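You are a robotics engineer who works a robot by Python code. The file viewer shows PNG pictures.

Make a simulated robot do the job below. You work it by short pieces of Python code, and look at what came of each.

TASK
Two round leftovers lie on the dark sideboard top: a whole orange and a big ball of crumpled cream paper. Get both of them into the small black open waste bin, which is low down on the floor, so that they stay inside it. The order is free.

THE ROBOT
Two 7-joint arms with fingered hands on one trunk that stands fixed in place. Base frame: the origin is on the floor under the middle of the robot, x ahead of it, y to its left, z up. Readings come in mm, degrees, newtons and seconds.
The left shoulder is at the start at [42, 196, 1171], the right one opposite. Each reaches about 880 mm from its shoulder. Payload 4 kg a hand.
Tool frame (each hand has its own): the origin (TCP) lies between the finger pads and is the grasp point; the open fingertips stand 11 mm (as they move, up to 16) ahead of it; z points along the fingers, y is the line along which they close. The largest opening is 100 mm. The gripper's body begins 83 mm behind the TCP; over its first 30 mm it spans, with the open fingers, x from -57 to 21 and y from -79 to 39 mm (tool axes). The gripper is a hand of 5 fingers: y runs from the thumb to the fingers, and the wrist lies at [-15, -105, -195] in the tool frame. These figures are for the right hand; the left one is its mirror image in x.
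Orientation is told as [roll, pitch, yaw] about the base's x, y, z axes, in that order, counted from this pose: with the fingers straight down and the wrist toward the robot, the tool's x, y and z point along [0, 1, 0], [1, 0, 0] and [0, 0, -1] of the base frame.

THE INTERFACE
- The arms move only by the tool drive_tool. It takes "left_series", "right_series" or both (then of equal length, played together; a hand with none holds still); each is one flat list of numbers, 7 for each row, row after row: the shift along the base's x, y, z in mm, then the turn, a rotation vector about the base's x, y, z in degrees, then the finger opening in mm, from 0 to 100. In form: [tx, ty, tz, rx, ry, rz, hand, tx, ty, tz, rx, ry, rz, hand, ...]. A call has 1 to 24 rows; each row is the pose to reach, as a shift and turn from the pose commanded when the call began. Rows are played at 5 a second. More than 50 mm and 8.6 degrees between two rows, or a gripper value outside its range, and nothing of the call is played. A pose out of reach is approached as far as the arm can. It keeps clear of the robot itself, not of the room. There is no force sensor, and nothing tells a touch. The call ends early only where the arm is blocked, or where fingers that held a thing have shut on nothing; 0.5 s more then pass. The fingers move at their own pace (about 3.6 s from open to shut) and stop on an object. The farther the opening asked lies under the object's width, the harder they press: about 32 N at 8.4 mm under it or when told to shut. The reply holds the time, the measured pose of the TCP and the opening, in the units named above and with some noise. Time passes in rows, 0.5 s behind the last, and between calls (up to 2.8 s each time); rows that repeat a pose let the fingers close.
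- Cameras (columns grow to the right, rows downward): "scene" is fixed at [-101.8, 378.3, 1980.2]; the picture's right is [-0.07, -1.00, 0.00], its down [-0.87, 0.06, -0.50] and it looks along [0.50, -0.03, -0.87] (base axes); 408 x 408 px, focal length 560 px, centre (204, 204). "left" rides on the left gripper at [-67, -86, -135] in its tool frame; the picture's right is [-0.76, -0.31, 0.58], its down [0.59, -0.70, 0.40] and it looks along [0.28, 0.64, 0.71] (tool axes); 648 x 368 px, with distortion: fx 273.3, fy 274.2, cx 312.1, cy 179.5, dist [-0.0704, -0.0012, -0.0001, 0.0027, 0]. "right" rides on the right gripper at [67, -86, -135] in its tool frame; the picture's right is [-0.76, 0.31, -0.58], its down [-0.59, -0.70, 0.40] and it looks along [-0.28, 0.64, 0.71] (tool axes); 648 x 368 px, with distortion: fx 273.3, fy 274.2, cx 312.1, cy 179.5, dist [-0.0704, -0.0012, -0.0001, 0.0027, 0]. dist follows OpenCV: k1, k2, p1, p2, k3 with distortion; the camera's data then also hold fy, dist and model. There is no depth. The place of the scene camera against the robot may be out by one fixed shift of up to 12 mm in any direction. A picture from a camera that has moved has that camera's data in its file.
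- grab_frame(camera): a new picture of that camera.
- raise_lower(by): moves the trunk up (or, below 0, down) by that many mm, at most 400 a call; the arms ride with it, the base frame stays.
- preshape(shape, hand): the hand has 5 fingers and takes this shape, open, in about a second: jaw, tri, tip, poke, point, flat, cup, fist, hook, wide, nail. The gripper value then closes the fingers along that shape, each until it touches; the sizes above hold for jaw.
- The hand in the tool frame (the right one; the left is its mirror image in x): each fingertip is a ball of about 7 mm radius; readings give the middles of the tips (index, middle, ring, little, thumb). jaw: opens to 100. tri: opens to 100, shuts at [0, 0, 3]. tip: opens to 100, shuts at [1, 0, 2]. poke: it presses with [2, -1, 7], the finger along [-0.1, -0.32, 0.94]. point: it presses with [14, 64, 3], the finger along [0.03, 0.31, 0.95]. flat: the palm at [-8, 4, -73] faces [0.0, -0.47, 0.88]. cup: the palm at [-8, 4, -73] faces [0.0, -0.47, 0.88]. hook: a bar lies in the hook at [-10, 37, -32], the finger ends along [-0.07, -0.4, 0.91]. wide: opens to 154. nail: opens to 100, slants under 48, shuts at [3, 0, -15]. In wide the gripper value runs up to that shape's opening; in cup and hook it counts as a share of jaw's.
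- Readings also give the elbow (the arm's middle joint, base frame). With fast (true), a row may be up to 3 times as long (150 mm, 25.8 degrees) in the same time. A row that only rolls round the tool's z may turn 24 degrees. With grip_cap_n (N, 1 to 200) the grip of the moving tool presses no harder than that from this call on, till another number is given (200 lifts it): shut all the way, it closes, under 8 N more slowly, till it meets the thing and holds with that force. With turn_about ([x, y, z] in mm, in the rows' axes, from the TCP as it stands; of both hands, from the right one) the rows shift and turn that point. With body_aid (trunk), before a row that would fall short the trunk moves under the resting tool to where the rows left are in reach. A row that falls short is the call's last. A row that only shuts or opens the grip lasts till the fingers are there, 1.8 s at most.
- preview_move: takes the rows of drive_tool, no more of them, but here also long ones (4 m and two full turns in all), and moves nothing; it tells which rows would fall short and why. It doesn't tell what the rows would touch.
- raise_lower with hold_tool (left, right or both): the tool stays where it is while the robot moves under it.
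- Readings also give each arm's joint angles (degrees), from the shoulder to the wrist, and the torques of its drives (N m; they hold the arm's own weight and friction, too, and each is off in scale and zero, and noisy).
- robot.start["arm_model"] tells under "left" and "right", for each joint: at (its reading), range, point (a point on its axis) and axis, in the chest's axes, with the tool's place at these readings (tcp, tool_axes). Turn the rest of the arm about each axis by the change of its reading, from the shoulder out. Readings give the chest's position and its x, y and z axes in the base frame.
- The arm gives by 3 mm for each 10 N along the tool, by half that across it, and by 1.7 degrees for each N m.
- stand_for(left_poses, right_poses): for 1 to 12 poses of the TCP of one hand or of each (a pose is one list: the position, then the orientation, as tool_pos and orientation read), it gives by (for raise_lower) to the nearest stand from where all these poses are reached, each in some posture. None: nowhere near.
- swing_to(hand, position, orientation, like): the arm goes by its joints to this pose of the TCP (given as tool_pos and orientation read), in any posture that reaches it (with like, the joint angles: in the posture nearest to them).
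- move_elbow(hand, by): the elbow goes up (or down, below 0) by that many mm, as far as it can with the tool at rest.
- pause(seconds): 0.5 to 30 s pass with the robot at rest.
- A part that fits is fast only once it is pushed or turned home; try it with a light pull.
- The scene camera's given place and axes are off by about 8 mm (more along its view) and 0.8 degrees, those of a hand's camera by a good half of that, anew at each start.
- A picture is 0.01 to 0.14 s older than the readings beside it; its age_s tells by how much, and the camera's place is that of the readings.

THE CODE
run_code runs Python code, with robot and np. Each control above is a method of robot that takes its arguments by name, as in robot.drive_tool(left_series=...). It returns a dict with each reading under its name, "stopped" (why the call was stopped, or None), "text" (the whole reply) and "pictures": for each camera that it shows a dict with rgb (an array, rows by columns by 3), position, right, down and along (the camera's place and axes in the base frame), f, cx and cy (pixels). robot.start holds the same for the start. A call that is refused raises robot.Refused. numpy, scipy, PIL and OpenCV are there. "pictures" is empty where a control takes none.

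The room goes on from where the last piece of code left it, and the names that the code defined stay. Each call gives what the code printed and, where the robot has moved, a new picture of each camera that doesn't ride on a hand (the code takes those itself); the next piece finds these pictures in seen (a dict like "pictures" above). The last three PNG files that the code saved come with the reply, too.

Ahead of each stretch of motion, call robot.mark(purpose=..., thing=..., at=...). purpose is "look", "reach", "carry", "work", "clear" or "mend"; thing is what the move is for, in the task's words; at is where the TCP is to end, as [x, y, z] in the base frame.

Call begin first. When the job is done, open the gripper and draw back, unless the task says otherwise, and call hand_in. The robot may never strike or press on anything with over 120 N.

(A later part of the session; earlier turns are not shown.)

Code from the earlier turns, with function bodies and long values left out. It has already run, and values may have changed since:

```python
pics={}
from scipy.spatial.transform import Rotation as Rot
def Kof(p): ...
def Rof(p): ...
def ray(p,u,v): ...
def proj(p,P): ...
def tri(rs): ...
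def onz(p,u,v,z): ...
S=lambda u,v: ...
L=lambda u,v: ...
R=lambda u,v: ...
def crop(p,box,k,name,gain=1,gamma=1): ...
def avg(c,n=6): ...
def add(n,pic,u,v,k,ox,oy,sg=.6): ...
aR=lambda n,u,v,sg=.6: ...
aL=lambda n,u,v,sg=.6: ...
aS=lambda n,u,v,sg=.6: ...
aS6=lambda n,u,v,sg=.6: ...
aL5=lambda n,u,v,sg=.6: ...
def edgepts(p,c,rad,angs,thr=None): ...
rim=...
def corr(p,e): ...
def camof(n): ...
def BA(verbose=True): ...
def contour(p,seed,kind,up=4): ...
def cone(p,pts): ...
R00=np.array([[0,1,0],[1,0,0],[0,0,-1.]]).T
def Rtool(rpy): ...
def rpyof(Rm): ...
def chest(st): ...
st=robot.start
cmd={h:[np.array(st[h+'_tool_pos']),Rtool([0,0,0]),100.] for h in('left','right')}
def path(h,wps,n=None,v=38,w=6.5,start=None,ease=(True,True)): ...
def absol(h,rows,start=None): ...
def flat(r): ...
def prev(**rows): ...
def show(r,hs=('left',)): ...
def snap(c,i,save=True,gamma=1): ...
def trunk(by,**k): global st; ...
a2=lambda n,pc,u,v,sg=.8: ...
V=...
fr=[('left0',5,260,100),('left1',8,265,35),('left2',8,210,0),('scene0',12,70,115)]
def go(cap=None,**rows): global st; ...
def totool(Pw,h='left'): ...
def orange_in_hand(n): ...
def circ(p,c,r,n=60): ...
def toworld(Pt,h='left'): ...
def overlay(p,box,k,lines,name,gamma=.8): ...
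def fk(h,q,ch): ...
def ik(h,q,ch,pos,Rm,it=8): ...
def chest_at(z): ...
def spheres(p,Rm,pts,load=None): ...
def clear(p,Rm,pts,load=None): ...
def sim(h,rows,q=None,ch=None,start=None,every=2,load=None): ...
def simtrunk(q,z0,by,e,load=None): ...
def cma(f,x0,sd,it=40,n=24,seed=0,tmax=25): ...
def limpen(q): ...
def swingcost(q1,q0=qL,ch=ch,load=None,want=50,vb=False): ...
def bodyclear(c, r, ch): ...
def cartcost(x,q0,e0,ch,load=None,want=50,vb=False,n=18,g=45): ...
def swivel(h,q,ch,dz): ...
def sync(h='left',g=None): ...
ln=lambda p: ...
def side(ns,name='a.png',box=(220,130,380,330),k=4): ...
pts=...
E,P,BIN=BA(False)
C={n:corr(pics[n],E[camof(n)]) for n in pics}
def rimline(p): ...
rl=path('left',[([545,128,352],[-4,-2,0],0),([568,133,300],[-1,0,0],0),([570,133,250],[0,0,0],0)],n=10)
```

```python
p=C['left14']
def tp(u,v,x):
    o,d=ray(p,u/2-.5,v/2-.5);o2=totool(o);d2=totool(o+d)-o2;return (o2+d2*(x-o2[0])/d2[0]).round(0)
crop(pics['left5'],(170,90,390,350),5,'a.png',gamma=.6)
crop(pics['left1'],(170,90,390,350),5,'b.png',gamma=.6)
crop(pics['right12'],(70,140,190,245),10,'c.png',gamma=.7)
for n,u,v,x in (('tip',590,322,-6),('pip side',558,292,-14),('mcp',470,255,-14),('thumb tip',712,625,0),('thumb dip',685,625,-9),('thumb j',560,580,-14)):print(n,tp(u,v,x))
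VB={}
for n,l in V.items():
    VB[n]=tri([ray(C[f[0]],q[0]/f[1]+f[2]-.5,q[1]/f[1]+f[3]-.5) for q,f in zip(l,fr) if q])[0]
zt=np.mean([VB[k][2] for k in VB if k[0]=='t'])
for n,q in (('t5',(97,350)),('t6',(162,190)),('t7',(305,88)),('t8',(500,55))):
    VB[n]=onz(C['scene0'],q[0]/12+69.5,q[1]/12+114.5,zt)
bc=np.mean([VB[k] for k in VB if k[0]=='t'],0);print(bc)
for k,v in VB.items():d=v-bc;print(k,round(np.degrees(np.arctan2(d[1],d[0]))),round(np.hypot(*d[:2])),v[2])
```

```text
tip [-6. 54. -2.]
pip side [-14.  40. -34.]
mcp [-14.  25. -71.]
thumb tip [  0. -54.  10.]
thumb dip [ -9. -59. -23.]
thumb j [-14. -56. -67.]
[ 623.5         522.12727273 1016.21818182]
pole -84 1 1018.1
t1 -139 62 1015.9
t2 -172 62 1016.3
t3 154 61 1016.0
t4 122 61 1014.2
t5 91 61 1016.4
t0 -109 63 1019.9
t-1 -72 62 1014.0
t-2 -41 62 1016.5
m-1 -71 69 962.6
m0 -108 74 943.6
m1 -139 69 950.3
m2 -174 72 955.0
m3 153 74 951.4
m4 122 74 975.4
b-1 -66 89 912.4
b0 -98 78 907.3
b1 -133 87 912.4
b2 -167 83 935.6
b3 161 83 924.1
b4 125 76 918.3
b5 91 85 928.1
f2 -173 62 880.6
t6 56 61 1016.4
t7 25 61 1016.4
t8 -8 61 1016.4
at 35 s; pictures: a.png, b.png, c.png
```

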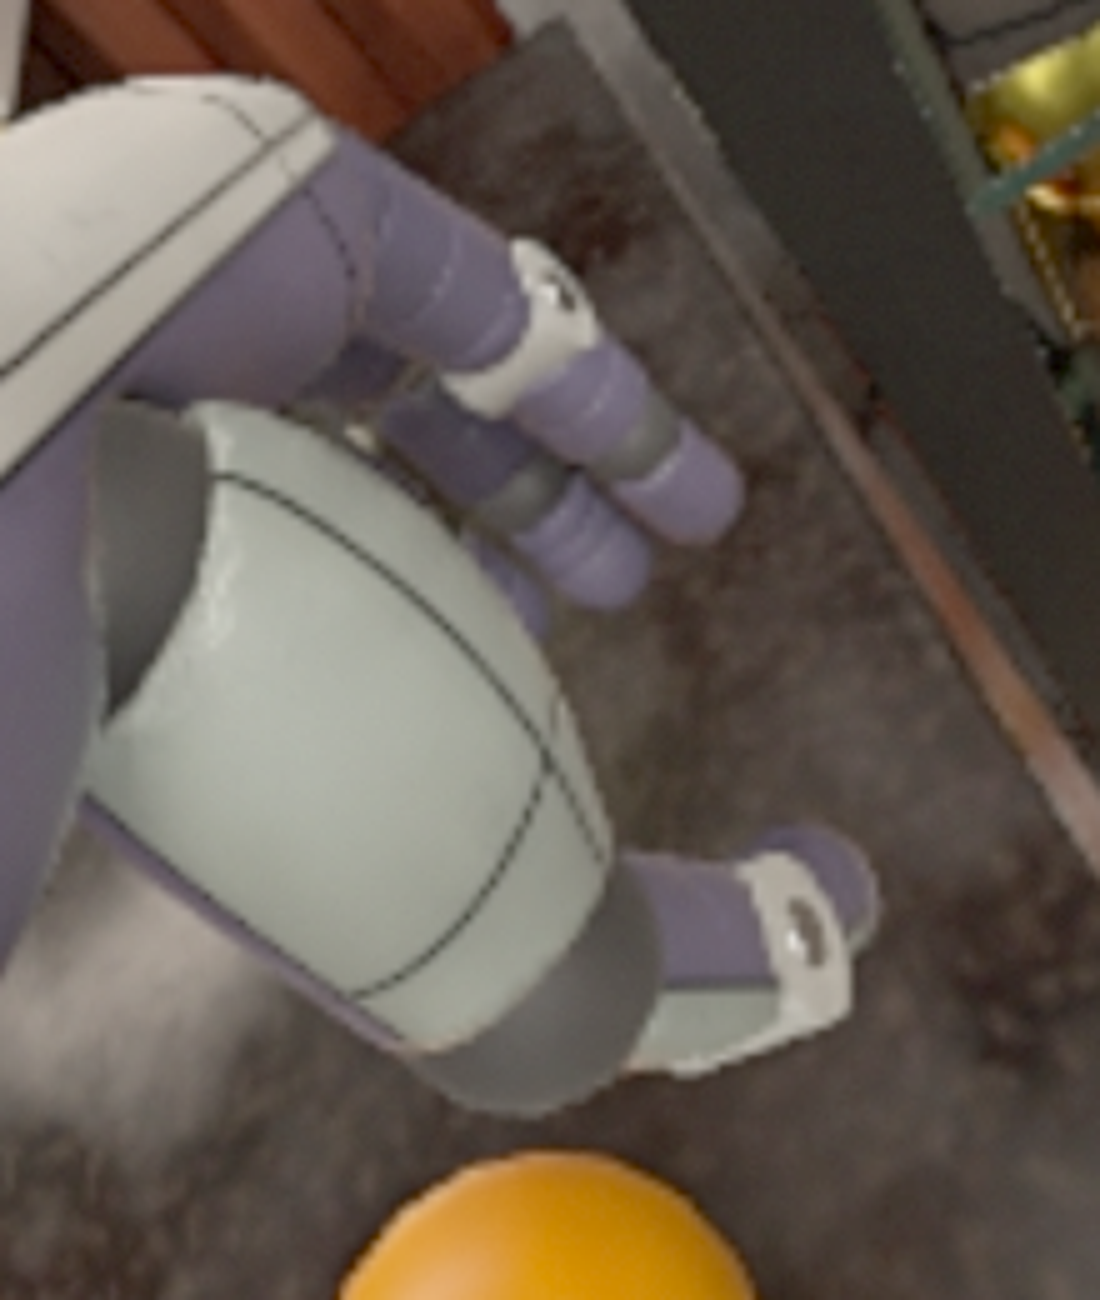

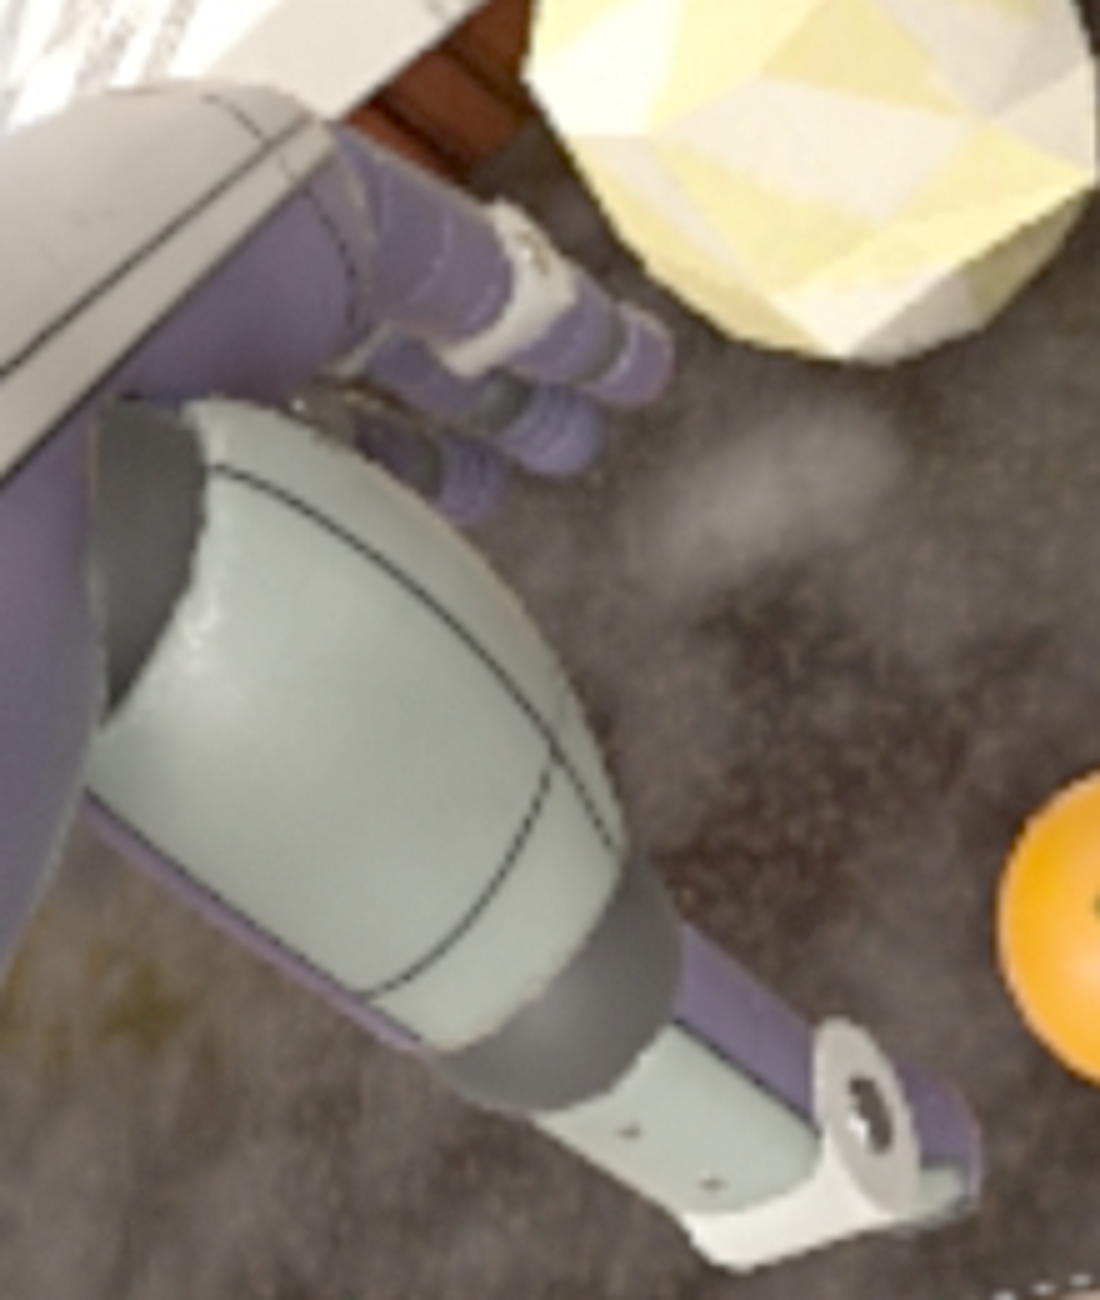

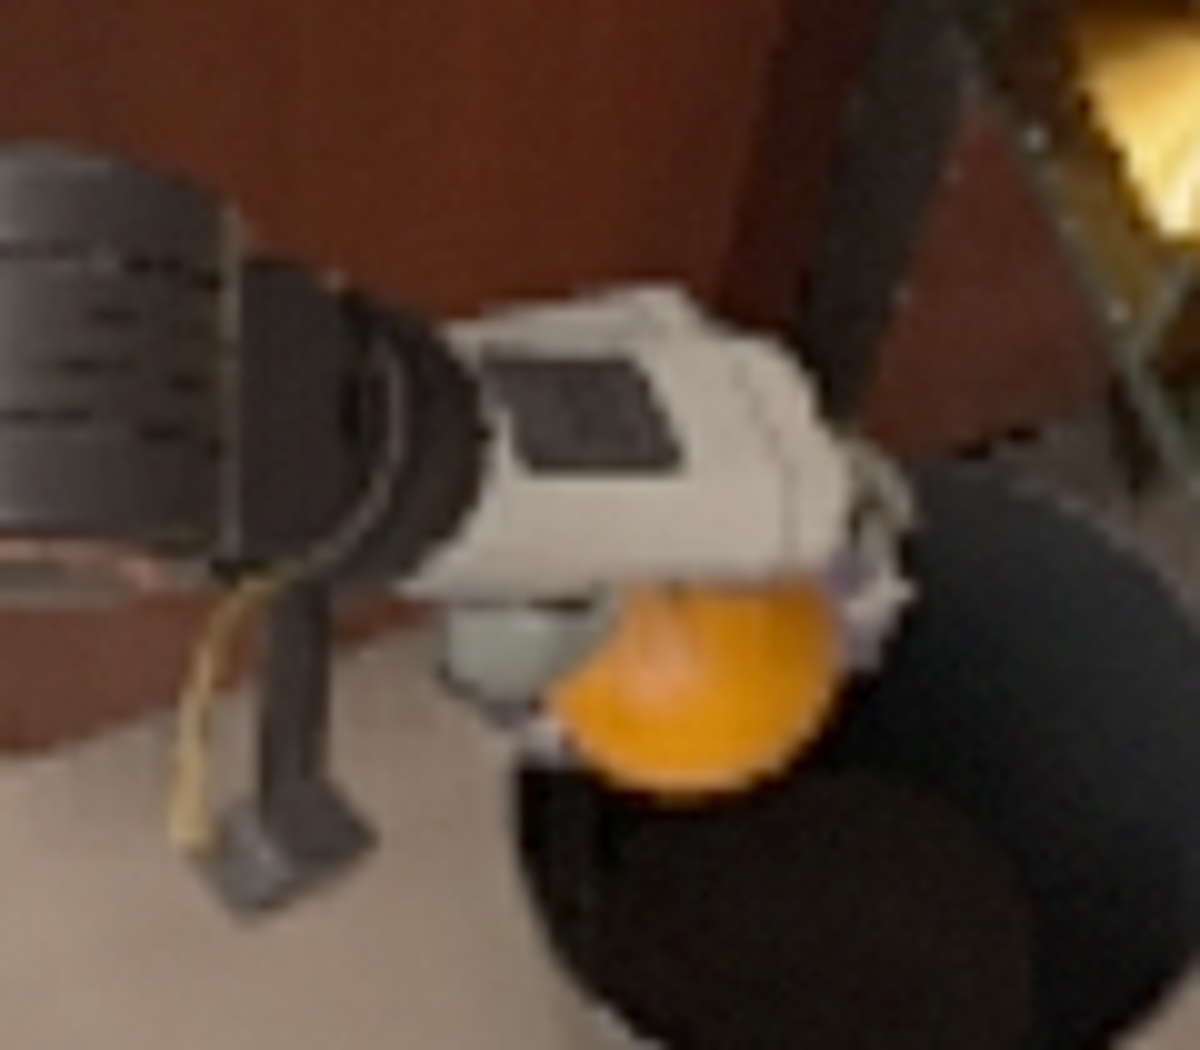

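```python
def chest_at(z):
    zs=[962,1061,1172];return np.array([np.interp(z,zs,[78,46.8,23]),0.5,z]),Rot.from_euler('y',np.interp(z,zs,[15.18,9.03,4.3]),degrees=True).as_matrix()
def Rg(psi,phi,rho=0): return (Rot.from_euler('z',psi,degrees=True)*Rot.from_euler('y',phi-90,degrees=True)*Rot.from_euler('z',90+rho,degrees=True)).as_matrix()@R00
sync(g=95.)
r1=path('left',[([562,132,320],[-1,0,0],100),([520,125,365],[-4,-2,0],100),([440,115,395],[-8,-5,0],100)]);print(len(r1));q,e,_=sim('left',r1)
qU,eU=simtrunk(q,962,210,e);chU=chest_at(1172)
PRE=(np.array([500,520,1040.]),Rg(0,25),100)
def upcost(x,vb=False,n=16):
    W=[(w[:3],w[3:],100) for w in np.reshape(x,(-1,6))]+[PRE]
    rows=path('left',W,n=n,start=eU,ease=(False,False));c=0;q=qU
    for p,Rm,_ in absol('left',rows,eU):
        q1,e,pts=ik('left',q,chU,p,Rm,7);cl=clear(p,Rm,pts);bc=bodyclear(*spheres(p,Rm,pts),chU)
        c+=max(0,60-cl[0])**2+max(0,60-bc)**2+limpen(q1)+3*e*e+.15*np.sum((q1-q)**2)+max(0,q1[1]-65)**2;q=q1
        if vb:print(p.round(),rpyof(Rm).round(),q.round(),pts[3].round(),round(cl[0]),cl[1:3],round(bc))
    d=np.diff(np.vstack([np.zeros(7),rows]),axis=0)
    return c+.004*np.sum(d[:,:3]**2)+.15*np.sum(d[:,3:6]**2)+.03*np.sum(np.diff(d[:,:3],axis=0)**2)
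b3=cma(upcost,[410,160,830,-15,-15,10, 440,300,1000,0,-25,30],[25,25,25,10,10,12]*2,it=60,n=24,tmax=30);print(b3[0],b3[1].round().reshape(-1,6));upcost(b3[1],True)
```

```text
8
0 [568. 133. 262.] [-0. -0. -0.] q [ 29.   7. -26.  51.  -9. -28.  34.] e 0 elb [208. 222. 632.] clr 80 (15, 'post')
2 [561. 132. 323.] [-1. -0. -0.] q [ 24.  11. -26.  72.  -3. -41.  31.] e 1 elb [174. 252. 626.] clr 70 (5, 'side')
4 [509. 123. 372.] [-5. -2.  0.] q [ 12.  16. -25.  93.  -3. -47.  33.] e 0 elb [109. 277. 623.] clr 86 (6, 'side')
6 [451. 116. 393.] [-8. -5.  0.] q [  2.  18. -23. 105.  -5. -46.  36.] e 1 elb [ 48. 291. 630.] clr 108 (7, 'side')
7 [440. 115. 395.] [-8. -5.  0.] q [ -0.  18. -23. 107.  -6. -45.  36.] e 0 elb [ 36. 292. 632.] clr 113 (8, 'side')
trunk [440. 115. 605.] [ -2.  18. -25.  99.  -3. -45.  36.] elb [ 34. 291. 840.] 77 (18, 'rack')
535.1589992600724 [[455. 192. 894. -31.  -1.  17.]
 [467. 328. 989. -40.  -1.  43.]]
[442. 118. 662.] [-12.  -5.   1.] [ -2.  22. -23. 109.   5. -52.  36.] [ 35. 313. 847.] 73 (18, 'rack') 87
[444. 125. 715.] [-17.  -4.   3.] [ -2.  24. -20. 117.  12. -59.  38.] [ 38. 329. 853.] 71 (18, 'rack') 104
[446. 137. 765.] [-21.  -4.   5.] [ -1.  26. -15. 124.  17. -64.  40.] [ 43. 342. 858.] 66 (8, 'side') 119
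[449. 152. 810.] [-24.  -3.   9.] [  0.  28. -11. 129.  23. -70.  43.] [ 51. 352. 863.] 64 (7, 'side') 133
[451. 169. 851.] [-27.  -2.  12.] [  2.  29.  -6. 132.  27. -75.  47.] [ 61. 360. 868.] 65 (18, 'rack') 140
[454. 188. 888.] [-30.  -1.  16.] [  4.  30.  -0. 135.  32. -80.  51.] [ 73. 368. 873.] 63 (18, 'rack') 146
[457. 216. 922.] [-33.  -0.  21.] [  6.  31.   5. 136.  35. -85.  55.] [ 82. 376. 879.] 61 (18, 'rack') 152
[461. 259. 954.] [-35.  -0.  30.] [  7.  32.  13. 137.  37. -89.  60.] [ 86. 385. 886.] 58 (18, 'post') 159
[464. 304. 979.] [-38.  -0.  39.] [  8.  33.  19. 137.  36. -91.  64.] [ 88. 391. 890.] 59 (18, 'post') 164
[469. 342. 995.] [-41.  -1.  46.] [  8.  33.  23. 136.  34. -91.  67.] [ 89. 391. 891.] 72 (18, 'post') 164
[ 473.  375. 1007.] [-44.  -1.  54.] [  8.  32.  27. 135.  31. -91.  70.] [ 90. 389. 889.] 98 (18, 'post') 163
[ 478.  408. 1018.] [-48.  -1.  61.] [  9.  31.  29. 134.  27. -90.  73.] [ 94. 385. 887.] 98 (5, 'side') 159
[ 483.  439. 1027.] [-51.  -1.  68.] [ 10.  29.  31. 132.  22. -88.  76.] [ 98. 379. 884.] 94 (5, 'side') 154
[ 488.  468. 1034.] [-56.  -1.  76.] [ 11.  28.  32. 130.  16. -85.  79.] [104. 370. 879.] 86 (5, 'side') 147
[ 494.  495. 1038.] [-60.  -1.  83.] [ 13.  25.  32. 128.   9. -81.  83.] [112. 357. 874.] 76 (5, 'side') 137
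[ 500.  520. 1040.] [-65.  -0.  90.] [ 14.  22.  32. 126.   1. -76.  87.] [122. 341. 868.] 63 (5, 'side') 124
at 35 s; pictures: none, as the robot has not moved
```

```python
WU=[(w[:3],w[3:],100) for w in b3[1].reshape(-1,6)]+[PRE]
rU=path('left',WU,n=24,start=eU);print(np.linalg.norm(np.diff(rU[:,:3],axis=0),axis=1).max(),np.linalg.norm(np.diff(rU[:,3:6],axis=0),axis=1).max())
qP,eP,_=sim('left',rU,qU,chU,eU,every=0)
G=np.array([598,528,990.]);BC=np.array([623.5,522,943])
rG=path('left',[(G,Rg(0,25),100)],start=eP);qG,eG,_=sim('left',rG,qP,chU,eP,every=9)
lo=Rg(0,25).T@(BC-G);print(lo);LOAD=np.array([[*lo,93]])
rG2=path('left',[(G+[-70,-25,70],Rg(-5,30),100)],start=eG);qH,eH,_=sim('left',rG2,qG,chU,eG,every=9,load=LOAD)
x0=[440,340,1075,20,-10,40, 420,190,950,-5,-10,15, 390,100,620,0,-10,20]
b4=cma(lambda x:cartcost(x,qH,eH,chU,load=LOAD,want=55),x0,[25,25,25,12,12,15]*3,it=200,n=30,tmax=35);print(b4[0],b4[1].round().reshape(-1,6));cartcost(b4[1],qH,eH,chU,load=LOAD,vb=True)
```

```text
39.7886728524827 6.822846019536804
0 [ 511.  521. 1034.] [-65.  -0.  90.] q [ 15.  22.  31. 124.  -0. -75.  88.] e 0 elb [127. 339. 869.] clr 56 (5, 'side')
4 [598. 528. 990.] [-65.  -0.  90.] q [ 23.  20.  23. 105.  -8. -62.  91.] e 0 elb [171. 326. 879.] clr 5 (5, 'side')
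[31.81970032 -6.         42.97390687]
0 [590. 525. 998.] [-64.  -0.  89.] q [ 23.  21.  23. 107.  -6. -65.  90.] e 0 elb [168. 329. 879.] clr -20 (22, 'side')
4 [ 528.  503. 1060.] [-60.  -0.  85.] q [ 21.  26.  27. 122.   4. -84.  84.] e 0 elb [157. 362. 891.] clr 40 (22, 'side')
551.0132971058337 [[ 432.  392. 1099.  -53.    4.   45.]
 [ 446.  158.  925.  -52.   18.   16.]
 [ 402.   88.  620.  -42.   30.   20.]]
[ 500.  487. 1079.] [-59.   0.  76.] [ 20.  30.  33. 127.  19. -89.  78.] [144. 381. 898.] 58 (22, 'post') 156
[ 474.  467. 1090.] [-57.   1.  67.] [ 18.  32.  38. 130.  31. -93.  73.] [134. 394. 904.] 54 (22, 'post') 166
[ 453.  445. 1096.] [-56.   2.  59.] [ 18.  33.  42. 132.  41. -97.  69.] [129. 401. 907.] 55 (22, 'post') 172
[ 438.  421. 1098.] [-54.   3.  52.] [  18.   34.   44.  133.   50. -101.   67.] [128. 405. 911.] 56 (22, 'post') 175
[ 432.  394. 1099.] [-53.   4.  46.] [  19.   34.   43.  133.   55. -104.   67.] [133. 408. 914.] 56 (22, 'post') 178
[ 433.  362. 1093.] [-52.   5.  39.] [  20.   34.   40.  134.   59. -105.   67.] [139. 405. 914.] 53 (22, 'post') 175
[ 435.  320. 1074.] [-52.   8.  33.] [  19.   32.   35.  135.   61. -105.   67.] [141. 392. 904.] 55 (22, 'post') 165
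[ 438.  275. 1045.] [-52.  10.  27.] [  18.   28.   30.  135.   60. -103.   66.] [137. 371. 890.] 53 (22, 'side') 148
[ 441.  230. 1010.] [-53.  13.  22.] [  15.   24.   23.  135.   58. -100.   64.] [129. 348. 874.] 59 (22, 'rack') 130
[444. 191. 973.] [-53.  15.  18.] [ 13.  21.  17. 134.  55. -97.  61.] [117. 325. 860.] 59 (5, 'side') 112
[445. 163. 936.] [-52.  17.  16.] [ 10.  18.  12. 132.  51. -94.  59.] [103. 307. 850.] 60 (6, 'side') 97
[445. 146. 900.] [-52.  19.  16.] [  7.  16.   9. 130.  47. -91.  57.] [ 87. 294. 843.] 58 (7, 'side') 86
[442. 131. 861.] [-51.  21.  16.] [  4.  14.   6. 127.  43. -87.  55.] [ 70. 282. 838.] 56 (7, 'side') 77
[437. 117. 819.] [-49.  23.  17.] [  1.  12.   3. 123.  40. -83.  53.] [ 53. 270. 834.] 55 (8, 'side') 67
[430. 105. 773.] [-48.  25.  17.] [ -2.  11.   1. 119.  37. -79.  50.] [ 38. 260. 832.] 59 (8, 'side') 59
[422.  96. 725.] [-46.  27.  18.] [ -4.   9.  -1. 113.  35. -74.  48.] [ 26. 251. 831.] 62 (10, 'side') 52
[412.  90. 674.] [-44.  28.  19.] [ -5.   8.  -3. 106.  33. -69.  45.] [ 18. 243. 830.] 71 (10, 'side') 46
[402.  88. 620.] [-42.  30.  20.] [ -5.   7.  -4.  98.  32. -63.  42.] [ 16. 237. 830.] 77 (10, 'side') 41
at 35 s; pictures: none, as the robot has not moved
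```

```python
def chest_at(z):
    zs=[962,1061,1172,1300];return np.array([np.interp(z,zs,[78,46.8,23,6]),0.5,z]),Rot.from_euler('y',np.interp(z,zs,[15.18,9.03,4.3,1.2]),degrees=True).as_matrix()
q,e,_=sim('left',r1,every=0)
qU,eU=simtrunk(q,962,295,e);chU=chest_at(1257)
PRE=(np.array([515,524,1040.]),Rg(0,30),100)
WU=[([440,180,890],[-22,-2,20],100),([458,330,1005],[-38,0,52],100),PRE]
rU=path('left',WU,n=19,start=eU);print(np.linalg.norm(np.diff(rU[:,:3],axis=0),axis=1).max(),np.linalg.norm(np.diff(rU[:,3:6],axis=0),axis=1).max())
qP,eP,_=sim('left',rU,qU,chU,eU,every=2)
rG=path('left',[(G,Rg(0,30),100)],start=eP);qG,eG,_=sim('left',rG,qP,chU,eP,every=9)
prev(left=r1)
```

```text
trunk [440. 115. 690.] [ -2.  18. -25.  97.  -2. -45.  36.] elb [ 34. 290. 925.] 75 (19, 'rack')
42.604201139616954 7.357875469956794
0 [440. 117. 706.] [-9. -5.  1.] q [ -2.  19. -25. 100.  -1. -48.  36.] e 0 elb [ 32. 294. 926.] clr 75 (18, 'rack')
2 [440. 132. 780.] [-13.  -4.   7.] q [ -4.  21. -20. 114.   4. -59.  39.] e 0 elb [ 26. 308. 931.] clr 75 (18, 'rack')
4 [440. 160. 853.] [-19.  -3.  15.] q [ -4.  22. -12. 125.   9. -70.  44.] e 0 elb [ 27. 319. 934.] clr 77 (18, 'rack')
6 [441. 196. 912.] [-24.  -1.  24.] q [ -3.  22.  -4. 132.  14. -79.  50.] e 0 elb [ 33. 324. 937.] clr 78 (17, 'side')
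8 [446. 252. 964.] [-30.  -1.  36.] q [ -2.  22.   7. 136.  17. -85.  57.] e 0 elb [ 40. 329. 938.] clr 70 (19, 'side')
10 [ 456.  316. 1000.] [-37.  -0.  49.] q [  0.  21.  17. 136.  18. -87.  63.] e 0 elb [ 49. 329. 939.] clr 77 (18, 'post')
12 [ 467.  375. 1018.] [-42.   0.  61.] q [  2.  20.  23. 133.  15. -85.  67.] e 0 elb [ 58. 324. 938.] clr 108 (18, 'post')
14 [ 483.  434. 1031.] [-49.   0.  72.] q [  5.  18.  28. 128.  10. -80.  72.] e 0 elb [ 74. 315. 936.] clr 107 (20, 'post')
16 [ 504.  494. 1039.] [-56.  -0.  84.] q [  9.  15.  30. 121.   1. -71.  78.] e 0 elb [ 98. 302. 936.] clr 106 (5, 'side')
18 [ 515.  524. 1040.] [-60.  -0.  90.] q [ 12.  14.  31. 116.  -5. -66.  82.] e 0 elb [113. 295. 937.] clr 93 (5, 'side')
0 [ 524.  524. 1034.] [-60.  -0.  90.] q [ 13.  14.  31. 114.  -5. -65.  82.] e 0 elb [119. 293. 938.] clr 87 (5, 'side')
4 [598. 528. 990.] [-60.  -0.  90.] q [ 21.  13.  26.  96. -12. -53.  85.] e 0 elb [163. 285. 951.] clr 52 (5, 'side')
every row is in reach
left fingertips at the last pose, as now bent (base frame): [[495.0, 109.0, 401.0], [496.0, 125.0, 395.0], [497.0, 142.0, 396.0], [492.0, 160.0, 414.0], [386.0, 114.0, 388.0]]
at 35 s; pictures: scene
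```

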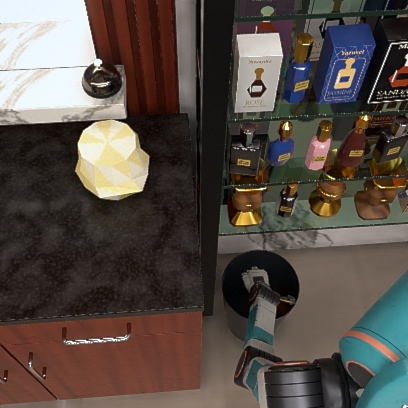

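```python
robot.mark(purpose='clear',thing='waste bin',at=[440,115,395])
go(left=r1)
if not st['stopped']:
    robot.mark(purpose='reach',thing='ball of crumpled cream paper',at=[598,528,990])
    trunk(295)
    rU=path('left',WU,n=19);sim('left',rU,every=3);prev(left=rU)
snap('right',15,gamma=.7);
```

```text
t 37.4 stopped None chest [77.8, 0.6, 962.0] [0.9651, 0.0001, -0.2617] [-159.0, 588.0]
left {'tool_pos': [440.7, 115.4, 392.6], 'orientation': [-7.8, -5.0, 0.2], 'finger_gap': 99.5, 'shape': 'jaw', 'fingertips': [[-5.3, 55.8, 0.1], [10.8, 56.0, 4.6], [28.0, 57.1, 1.1], [43.3, 53.7, -20.3], [0.1, -57.2, 3.4]], 'joint angles': [0.3, 19.5, -24.5, 106.8, -7.4, -45.3, 38.8], 'joint torques': [3.97, 3.36, 3.45, 5.65, -0.42, 1.03, 0.15], 'elbow': [36.8, 297.2, 630.3]}
t 41.6 stopped None chest [10.1, -0.1, 1256.4] [0.9994, 0.0001, -0.0352] [-454.0, 293.0]
left {'tool_pos': [441.2, 114.5, 690.1], 'orientation': [-7.9, -5.0, 0.2], 'finger_gap': 99.5, 'shape': 'jaw', 'fingertips': [[-5.3, 55.8, 0.1], [10.8, 56.0, 4.6], [28.0, 57.1, 1.1], [43.3, 53.7, -20.3], [0.1, -57.2, 3.4]], 'joint angles': [-4.8, 10.5, -17.4, 96.9, -0.9, -45.3, 24.5], 'joint torques': [7.03, 2.62, 3.27, 6.11, -0.28, 0.9, 0.21], 'elbow': [16.5, 250.7, 917.5]}
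right {'tool_pos': [421.4, -112.7, 1285.8], 'orientation': [0.2, 0.1, 30.0], 'finger_gap': 100.0, 'shape': 'jaw', 'fingertips': [[5.7, 55.4, 0.0], [-11.1, 57.4, 4.1], [-28.0, 56.8, 0.1], [-43.8, 53.0, -20.6], [-0.3, -57.7, 3.1]], 'joint angles': [91.7, 44.1, -44.8, 120.5, -93.7, 102.6, -137.8], 'joint torques': [19.76, -0.01, 4.33, -1.33, -0.47, -0.87, 0.08], 'elbow': [291.6, -421.0, 1278.7]}
0 [441. 116. 706.] [-9. -5.  1.] q [ -5.  11. -17. 100.   0. -48.  25.] e 0 elb [ 16. 253. 916.] clr 74 (18, 'rack')
3 [440. 145. 818.] [-16.  -4.  11.] q [ -6.  12.  -9. 120.   6. -66.  30.] e 0 elb [ 12. 262. 918.] clr 76 (18, 'rack')
6 [441. 196. 912.] [-24.  -1.  24.] q [ -3.  11.   2. 132.  12. -82.  39.] e 0 elb [ 31. 264. 918.] clr 78 (17, 'side')
9 [451. 284. 985.] [-34.  -0.  43.] q [  2.  11.  17. 136.  15. -90.  48.] e 0 elb [ 60. 268. 921.] clr 75 (18, 'post')
12 [ 467.  375. 1018.] [-42.   0.  61.] q [  7.  10.  28. 132.  12. -87.  56.] e 0 elb [ 86. 269. 924.] clr 108 (18, 'post')
15 [ 493.  464. 1036.] [-53.  -0.  78.] q [ 13.   8.  34. 124.   3. -77.  63.] e 0 elb [117. 260. 929.] clr 100 (5, 'side')
18 [ 515.  524. 1040.] [-60.   0.  90.] q [ 18.   6.  37. 116.  -6. -65.  70.] e 0 elb [145. 251. 936.] clr 81 (5, 'side')
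every row is in reach
left fingertips at the last pose, as now bent (base frame): [[518.0, 579.0, 1046.0], [513.0, 581.0, 1029.0], [502.0, 581.0, 1016.0], [476.0, 578.0, 1014.0], [518.0, 466.0, 1039.0]]
at 42 s; pictures: scene, right15.png
```

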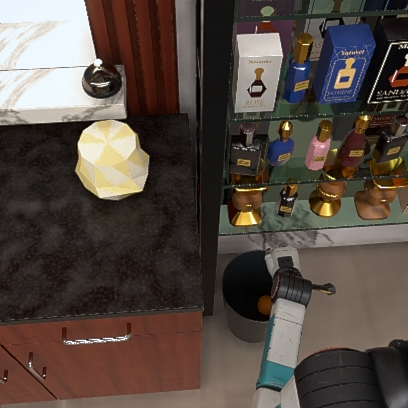

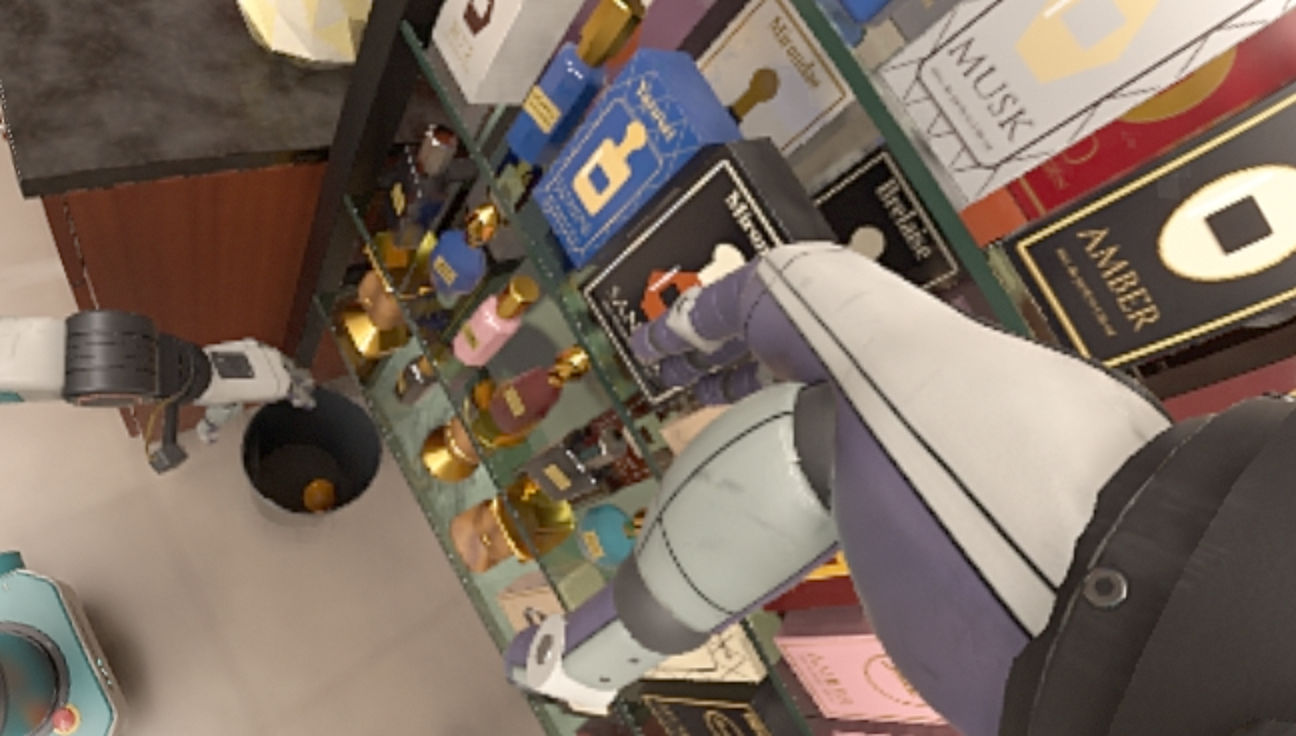

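```python
go(left=rU)
if not st['stopped']:
    st=robot.preshape(shape='wide',hand='left');show(st);cmd['left'][2]=154
snap('left',16,gamma=.9);snap('scene',16,False);snap('right',16,False)
crop(avg('scene'),(50,90,230,290),6,'a.png')
```

```text
t 46.0 stopped None chest [10.2, 0.1, 1256.4] [0.9994, 0.0001, -0.0353] [-454.0, 293.0]
left {'tool_pos': [515.0, 524.4, 1039.9], 'orientation': [-59.7, 0.2, 90.2], 'finger_gap': 99.5, 'shape': 'jaw', 'fingertips': [[-5.3, 55.8, 0.1], [10.8, 56.0, 4.6], [28.0, 57.1, 1.1], [43.3, 53.7, -20.3], [0.1, -57.2, 3.4]], 'joint angles': [13.1, 12.7, 32.3, 116.0, -4.8, -66.6, 79.7], 'joint torques': [9.61, 9.86, 1.9, 5.23, -0.34, 1.5, 0.09], 'elbow': [122.5, 285.4, 936.4]}
t 46.9 stopped None chest [10.2, 0.0, 1256.4] [0.9994, 0.0001, -0.0353] [-454.0, 293.0]
left {'tool_pos': [514.6, 523.8, 1039.6], 'orientation': [-59.7, 0.2, 90.1], 'finger_gap': 153.0, 'shape': 'wide', 'fingertips': [[-6.1, 82.2, -19.6], [11.0, 81.9, -15.0], [26.8, 82.7, -18.2], [46.3, 73.1, -38.6], [0.6, -84.9, -12.3]], 'joint angles': [13.1, 12.6, 32.3, 116.0, -4.9, -66.7, 79.7], 'joint torques': [9.63, 9.79, 2.69, 4.67, -0.41, 1.43, 0.08], 'elbow': [122.5, 285.4, 936.4]}
at 47 s; pictures: scene, left16.png, a.png
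```

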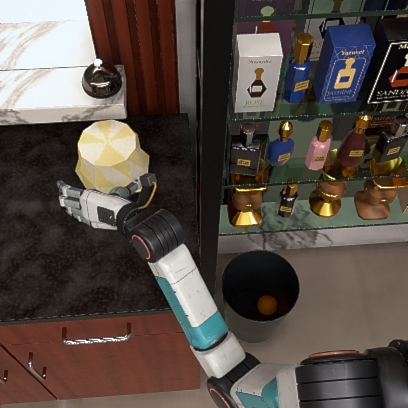

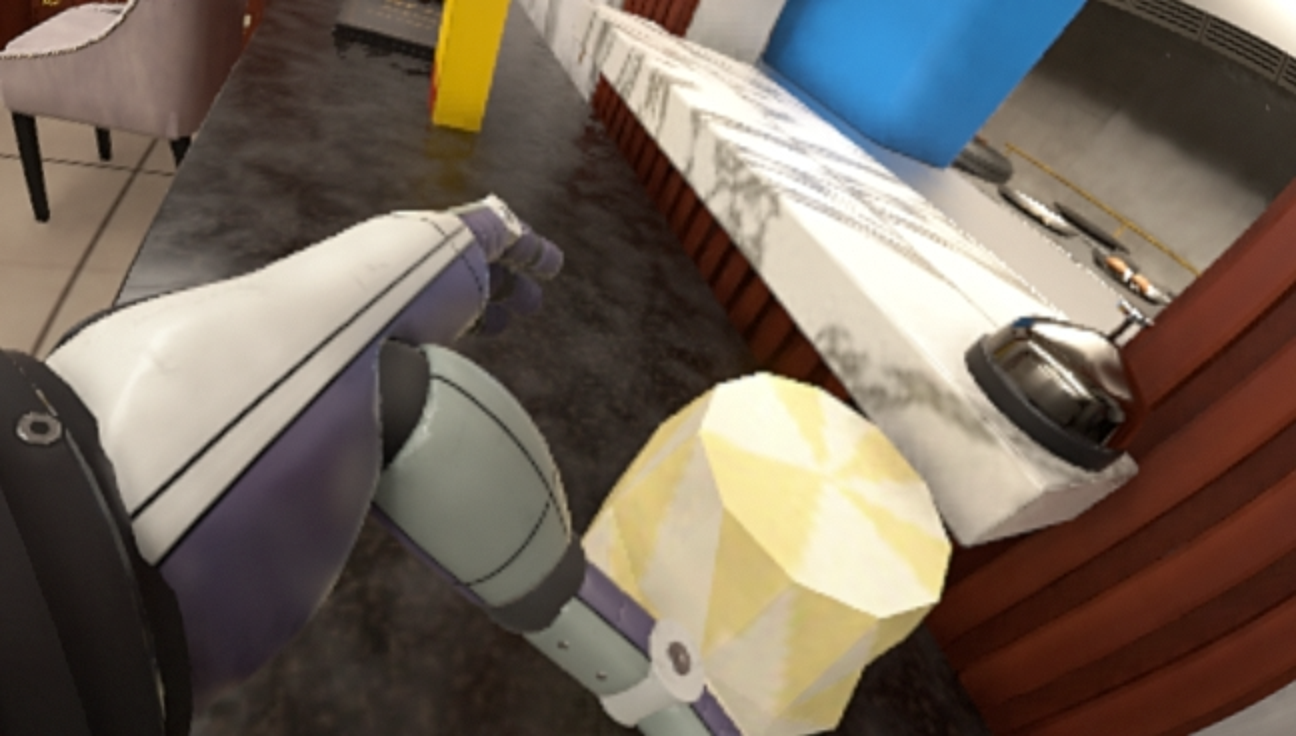

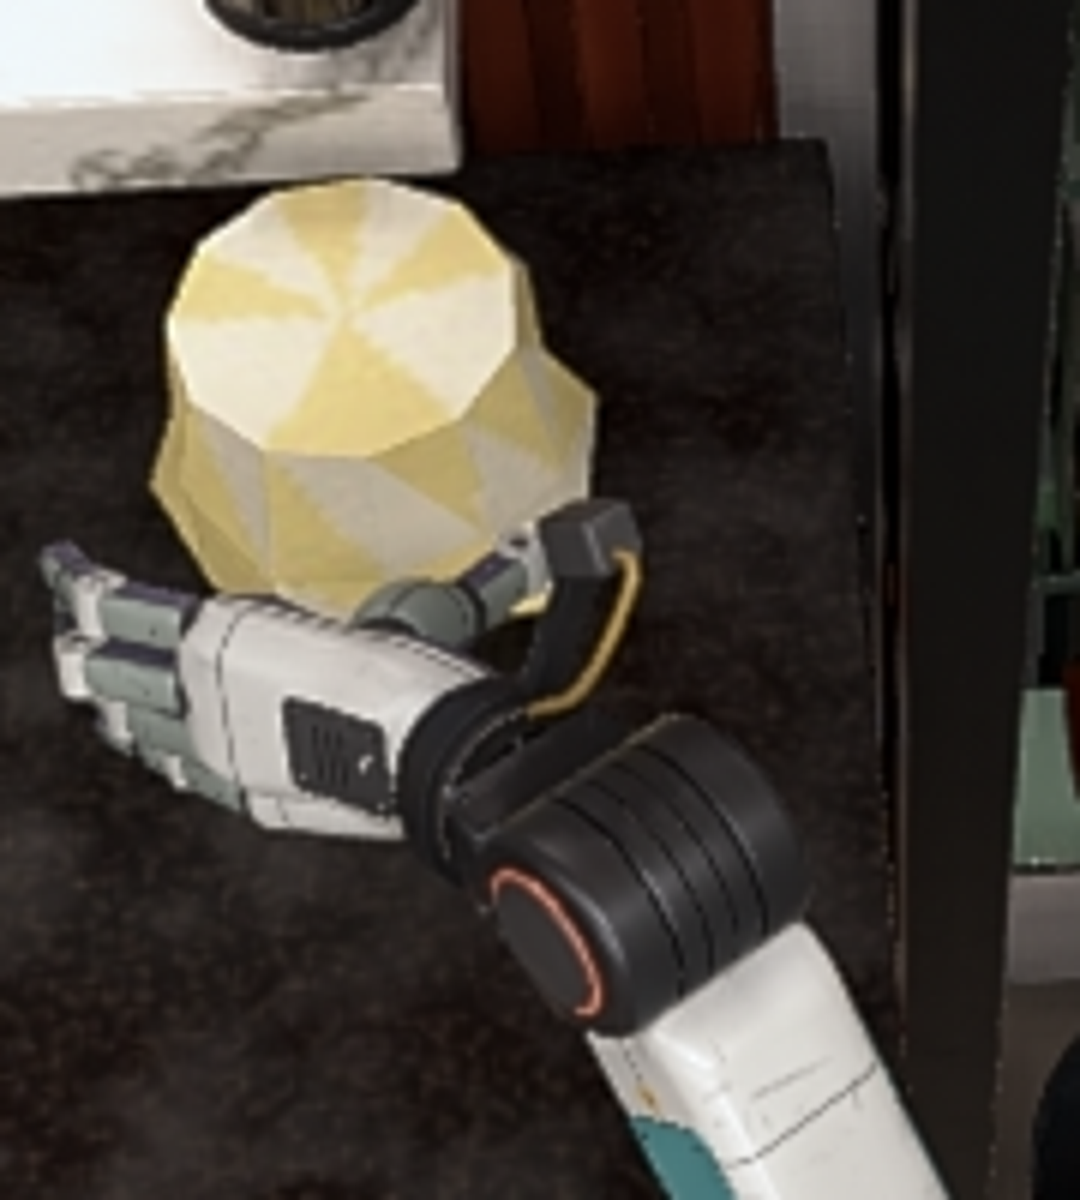

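```python
p=C['left16']
for n,u,v,x in (('tip',541,259,-6),('dip',525,245,-6),('pip side',505,213,-14),('mcp',470,255,-14),('thumb dip',678,657,-9),('thumb j',545,590,-14),('thenar edge',540,430,0),('thenar edge',565,510,0),('thenar edge',480,365,0),('thumb inner',640,605,0),('thumb inner',585,555,0)):print(n,tp(u,v,x))
for n,q in (('pole',(828,472)),('t1',(793,581)),('t2',(724,502)),('t3',(700,428)),('t4',(716,384)),('t5',(763,372)),('t0',(878,618)),('t-1',(938,603)),('t-2',(951,548)),('m-1',(863,670))):
    o,d=ray(p,q[0]/2-.5,q[1]/2-.5);Q=o+d*((VB[n]-o)@d);print(n,(Q-VB[n]).round(1))
print(tri([ray(p,962/2-.5,546/2-.5),ray(C['scene0'],402/6+59.5,108/6+99.5),ray(C['left1'],649/2-.5,87/2-.5)]))
ps=C['scene16']
def ts(u,v,x):
    o,d=ray(ps,u/6+49.5,v/6+89.5);o2=totool(o);d2=totool(o+d)-o2;return (o2+d2*(x-o2[0])/d2[0]).round(0)
for n,u,v,x in (('tip',60,558,-6),('pip',92,595,-8),('mcp',205,615,-8),('th dip',520,547,-9),('th j',462,610,-10),('thenar front',400,580,0)):print('scene',n,ts(u,v,x))
```

```text
tip [ -6.  71. -21.]
dip [ -6.  73. -29.]
pip side [-14.  63. -49.]
mcp [-14.  20. -70.]
thumb dip [ -9. -69. -30.]
thumb j [-14. -62. -70.]
thenar edge [  0. -11. -41.]
thenar edge [  0. -34. -40.]
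thenar edge [  0.   2. -58.]
thumb inner [  0. -54. -22.]
thumb inner [  0. -44. -37.]
pole [-0.6 -0.4 -1.1]
t1 [-0.5 -1.7 -1.1]
t2 [ 0.2 -1.1 -0.5]
t3 [ 0.3 -1.4 -0.8]
t4 [0.1 0.1 0.2]
t5 [ 1.  -1.7 -0.4]
t0 [-1.2 -2.5 -1.9]
t-1 [-0.2 -3.1 -0.8]
t-2 [-0.4 -3.1 -1.6]
m-1 [-2.3 -4.1 -2.8]
(array([ 693.2,  481.6, 1007.7]), [1.6, 0.3, 1.7])
scene tip [ -6.  84. -15.]
scene pip [ -8.  68. -47.]
scene mcp [ -8.  31. -65.]
scene th dip [ -9. -66. -33.]
scene th j [-10. -49. -76.]
scene thenar front [  0. -26. -34.]
at 47 s; pictures: none, as the robot has not moved
```

```python
from scipy.spatial import ConvexHull,cKDTree
off=np.array([0,-1.5,-1]);bc2=bc+off
names=['-2','-1','0','1','2','3','4','5','6','7','8']
def ringv(pre,r,z):
    out=[]
    for k in names:
        if pre+k in VB and pre+k!='m4': out.append(VB[pre+k]+off)
        else:
            d=VB['t'+k]-bc;d[2]=0;d/=np.linalg.norm(d);out.append(np.r_[bc2[:2]+d[:2]*r,z])
    return np.array(out)
rings=[ringv('t',61,1015),ringv('m',72,953),ringv('b',84,918),ringv('f',62,879)]
BV=np.vstack(rings+[[bc2]]);T=[]
for i in range(11):
    j=(i+1)%11;T.append((44,i,j))
    for r in range(3):T+=[(11*r+i,11*r+j,11*r+11+i),(11*r+j,11*r+11+j,11*r+11+i)]
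def samp(T):
    Ps=[];Ns=[]
    for t in T:
        a,b,c=BV[list(t)];n=np.cross(b-a,c-a);n/=np.linalg.norm(n)
        if n@((a+b+c)/3-[*bc2[:2],945])<0:n=-n
        k=int(max(np.linalg.norm(b-a),np.linalg.norm(c-a),np.linalg.norm(c-b))/.7)
        u,v=np.meshgrid(np.arange(k+1),np.arange(k+1));m=u+v<=k
        Q=a+np.outer(u[m]/k,b-a)+np.outer(v[m]/k,c-a);Ps.append(Q);Ns.append(np.tile(n,(len(Q),1)))
    Ps=np.vstack(Ps);return cKDTree(Ps),Ps,np.vstack(Ns)
MOD={'hull':samp(ConvexHull(BV).simplices),'mesh':samp(T)}
def digit(i,g):
    k=(g-100)/54
    tip0=np.array([[-5.6,55.5,.3],[11,56.5,4],[27.5,57.3,.5],[43.4,53.3,-20.5],[0,-57.6,3.2]])[i];tip1=np.array([[-6.1,82.2,-19.6],[11,81.9,-15],[26.8,82.7,-18.2],[46.3,73.1,-38.6],[.6,-84.9,-12.3]])[i]
    tip=tip0+k*(tip1-tip0)+[0,0,8*k*(1-k)]
    if i<4:
        pip=tip+np.array([0,-12-4*k,-34.5+6*k]);mcp=np.array([tip[0],27-8*(i==3),-70-12*(i==3)]);rr=(7,8.5,10)
    else:
        pip=np.array([0,-59-10*k,-23-8*k]);mcp=np.array([0,-57,-69]);rr=(7,10,12)
    t=np.linspace(0,1,7)[:,None]
    return np.vstack([tip+t*(pip-tip),pip+t[1:]*(mcp-pip)]),np.r_[np.linspace(rr[0],rr[1],7),np.linspace(rr[1],rr[2],7)[1:]]
gs=np.arange(154,92,-3);DG=[np.array([digit(i,g)[0] for g in gs]) for i in range(5)];DR=[digit(i,154)[1] for i in range(5)]
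PALM=np.array([[0,-35,-80,24],[0,10,-86,15],[25,10,-86,15],[45,0,-92,13],[35,-30,-108,18]])
def grasp(G,Rm,mod):
    tr,Ps,Ns=MOD[mod];res=[]
    for i in range(5):
        Q=DG[i]@Rm.T+G;d,ix=tr.query(Q,distance_upper_bound=25);ix=np.minimum(ix,len(Ps)-1);d=np.where(np.isfinite(d),d*np.sign(np.sum((Q-Ps[ix])*Ns[ix],2)+2),25)-DR[i]
        hit=np.where(d.min(1)<0)[0];k=hit[0] if len(hit) else len(gs)-1;j=d[k].argmin();n=Ps[ix[k,j]]-Q[k,j]
        res.append((gs[k],j,Ps[ix[k,j]],n/np.linalg.norm(n),d[0].min()))
    ang=[]
    for i in range(3):
        l=res[4][2]-res[i][2];l/=np.linalg.norm(l);ang.append([np.degrees(np.arccos(l@res[i][3])),np.degrees(np.arccos(-l@res[4][3]))])
    pc=(tr.query(PALM[:,:3]@Rm.T+G)[0]-PALM[:,3]).min()
    return res,np.array(ang),pc
for psi,phi in ((0,30),(-12,30),(12,30),(0,15)):
  for back in (8,16,24):
    for z in (985,):
        a=np.radians(psi);Gp=np.r_[bc2[:2]-back*np.array([np.cos(a),np.sin(a)])+2*np.array([-np.sin(a),np.cos(a)]),z]
        for mod in MOD:
            res,ang,pc=grasp(Gp,Rg(psi,phi),mod);print(psi,phi,back,z,mod,'g',[int(r[0]) for r in res],'link',[int(r[1]) for r in res],'z',[int(r[2][2]) for r in res],'ang',ang.round().astype(int).tolist(),'open',round(min(r[4] for r in res)),'palm',round(pc))
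```

```text
0 30 8 985 hull g [130, 130, 127, 109, 154] link [4, 1, 0, 0, 6] z [1002, 978, 963, 957, 998] ang [[24, 40], [33, 33], [38, 34]] open 0 palm 3
0 30 8 985 mesh g [130, 130, 124, 109, 145] link [5, 4, 3, 0, 6] z [1006, 986, 970, 957, 998] ang [[16, 41], [23, 40], [41, 42]] open 2 palm 3
0 30 16 985 hull g [124, 127, 118, 94, 136] link [2, 0, 0, 0, 4] z [997, 975, 962, 956, 993] ang [[22, 32], [36, 28], [37, 32]] open 4 palm 10
0 30 16 985 mesh g [124, 124, 118, 94, 133] link [4, 3, 1, 0, 2] z [1002, 983, 965, 956, 989] ang [[24, 44], [17, 43], [22, 42]] open 7 palm 10
0 30 24 985 hull g [118, 118, 112, 94, 127] link [0, 0, 0, 0, 2] z [990, 974, 961, 955, 989] ang [[25, 16], [36, 15], [33, 20]] open 9 palm 17
0 30 24 985 mesh g [115, 118, 112, 94, 127] link [2, 2, 0, 0, 0] z [995, 979, 961, 955, 985] ang [[16, 43], [32, 43], [25, 43]] open 12 palm 17
-12 30 8 985 hull g [133, 136, 130, 112, 148] link [8, 0, 0, 0, 6] z [1013, 976, 964, 956, 997] ang [[43, 41], [44, 21], [41, 24]] open 1 palm 1
-12 30 8 985 mesh g [133, 130, 121, 109, 139] link [8, 0, 0, 0, 6] z [1013, 976, 963, 957, 998] ang [[42, 36], [36, 18], [38, 24]] open 3 palm 1
-12 30 16 985 hull g [127, 130, 124, 97, 133] link [0, 0, 0, 0, 1] z [992, 975, 963, 956, 987] ang [[33, 27], [36, 26], [41, 29]] open 4 palm 7
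-12 30 16 985 mesh g [121, 121, 115, 97, 127] link [0, 0, 0, 0, 0] z [992, 975, 962, 956, 984] ang [[30, 29], [31, 29], [29, 32]] open 7 palm 7
-12 30 24 985 hull g [118, 121, 115, 94, 127] link [0, 0, 0, 0, 0] z [991, 974, 961, 955, 984] ang [[30, 31], [33, 30], [40, 32]] open 8 palm 15
-12 30 24 985 mesh g [115, 115, 109, 94, 121] link [0, 0, 0, 0, 0] z [990, 974, 960, 955, 984] ang [[30, 25], [29, 26], [32, 31]] open 11 palm 15
12 30 8 985 hull g [133, 130, 124, 109, 151] link [9, 2, 0, 0, 6] z [1015, 981, 963, 957, 999] ang [[29, 33], [39, 15], [42, 18]] open 0 palm 1
12 30 8 985 mesh g [133, 130, 124, 109, 148] link [9, 2, 0, 0, 6] z [1015, 981, 963, 957, 998] ang [[30, 26], [40, 6], [42, 11]] open 1 palm 1
12 30 16 985 hull g [124, 124, 118, 97, 136] link [1, 0, 0, 0, 6] z [994, 975, 962, 956, 997] ang [[25, 23], [30, 22], [43, 27]] open 4 palm 9
12 30 16 985 mesh g [124, 124, 118, 97, 136] link [1, 0, 0, 0, 5] z [994, 975, 962, 956, 995] ang [[21, 16], [23, 15], [42, 19]] open 4 palm 9
12 30 24 985 hull g [118, 118, 109, 94, 124] link [0, 0, 0, 0, 2] z [991, 974, 960, 955, 988] ang [[33, 18], [37, 17], [41, 22]] open 8 palm 16
12 30 24 985 mesh g [118, 118, 109, 94, 124] link [0, 0, 0, 0, 3] z [991, 974, 960, 955, 991] ang [[35, 11], [39, 11], [43, 18]] open 10 palm 16
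0 15 8 985 hull g [127, 133, 133, 124, 154] link [3, 1, 0, 0, 6] z [995, 975, 960, 947, 990] ang [[32, 37], [35, 31], [39, 31]] open 0 palm 4
0 15 8 985 mesh g [127, 133, 130, 124, 142] link [4, 4, 3, 0, 3] z [996, 979, 963, 947, 988] ang [[15, 36], [19, 35], [26, 35]] open 3 palm 7
0 15 16 985 hull g [121, 127, 124, 112, 136] link [1, 0, 0, 0, 4] z [992, 974, 959, 947, 988] ang [[24, 33], [39, 28], [36, 30]] open 4 palm 11
0 15 16 985 mesh g [121, 127, 124, 112, 133] link [3, 3, 2, 0, 1] z [994, 977, 961, 947, 986] ang [[14, 26], [19, 25], [24, 25]] open 8 palm 14
0 15 24 985 hull g [118, 121, 118, 97, 130] link [0, 0, 0, 0, 2] z [990, 973, 958, 947, 986] ang [[32, 19], [36, 17], [37, 20]] open 9 palm 18
0 15 24 985 mesh g [115, 121, 118, 97, 127] link [2, 2, 1, 0, 0] z [992, 976, 959, 947, 984] ang [[18, 45], [22, 44], [28, 45]] open 13 palm 21
at 47 s; pictures: none, as the robot has not moved
```

```python
psi,phi=10,27;a=np.radians(psi);G=np.r_[bc2[:2]-16*np.array([np.cos(a),np.sin(a)]),984];print(G)
for mod in MOD:
    res,ang,pc=grasp(G,Rg(psi,phi),mod);print([int(r[0]) for r in res],ang.round().tolist(),[round(r[4]) for r in res],pc)
zt=Rg(psi,phi)[:,2]
rG=path('left',[(G-55*zt,Rg(psi-2,phi),154),(G,Rg(psi,phi),154)],n=9);sim('left',rG);prev(left=rG)
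print([round(min(r[4] for r in grasp(p_,R_,'hull')[0])) for p_,R_,_ in absol('left',rG)])
```

```text
[607.74307595 517.84890188 984.        ]
[127, 127, 124, 103, 130] [[26.0, 23.0], [42.0, 23.0], [42.0, 26.0]] [10, 11, 15, 15, 5] 10.155715947931022
[127, 127, 124, 103, 130] [[15.0, 29.0], [42.0, 28.0], [42.0, 30.0]] [10, 12, 15, 15, 6] 10.373364255198155
0 [ 519.  522. 1037.] [-60.  -0.  91.] q [ 14.  11.  32. 115.  -7. -65.  81.] e 0 elb [122. 280. 935.] clr 86 (5, 'side')
2 [ 540.  512. 1021.] [-62.  -0.  96.] q [ 16.   6.  30. 111. -18. -60.  86.] e 0 elb [139. 249. 934.] clr 72 (5, 'side')
4 [ 566.  509. 1005.] [-63.   0.  98.] q [ 20.   4.  28. 105. -26. -56.  91.] e 1 elb [158. 233. 938.] clr 65 (5, 'side')
6 [594. 513. 991.] [-63.   0. 100.] q [ 23.   3.  28.  97. -30. -52.  94.] e 1 elb [178. 230. 947.] clr 60 (5, 'side')
8 [608. 518. 984.] [-63.  -0. 100.] q [ 25.   4.  28.  93. -32. -50.  96.] e 0 elb [189. 232. 953.] clr 57 (5, 'side')
every row is in reach
left fingertips at the last pose, as now bent (base frame): [[579.0, 596.0, 999.0], [576.0, 595.0, 981.0], [566.0, 594.0, 969.0], [540.0, 581.0, 961.0], [612.0, 432.0, 990.0]]
code42:47: RuntimeWarning: invalid value encountered in divide
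  l=res[4][2]-res[i][2];l/=np.linalg.norm(l);ang.append([np.degrees(np.arccos(l@res[i][3])),np.degrees(np.arccos(-l@res[4][3]))])
[13, 13, 13, 13, 13, 13, 13, 8, 5]
at 47 s; pictures: scene
```

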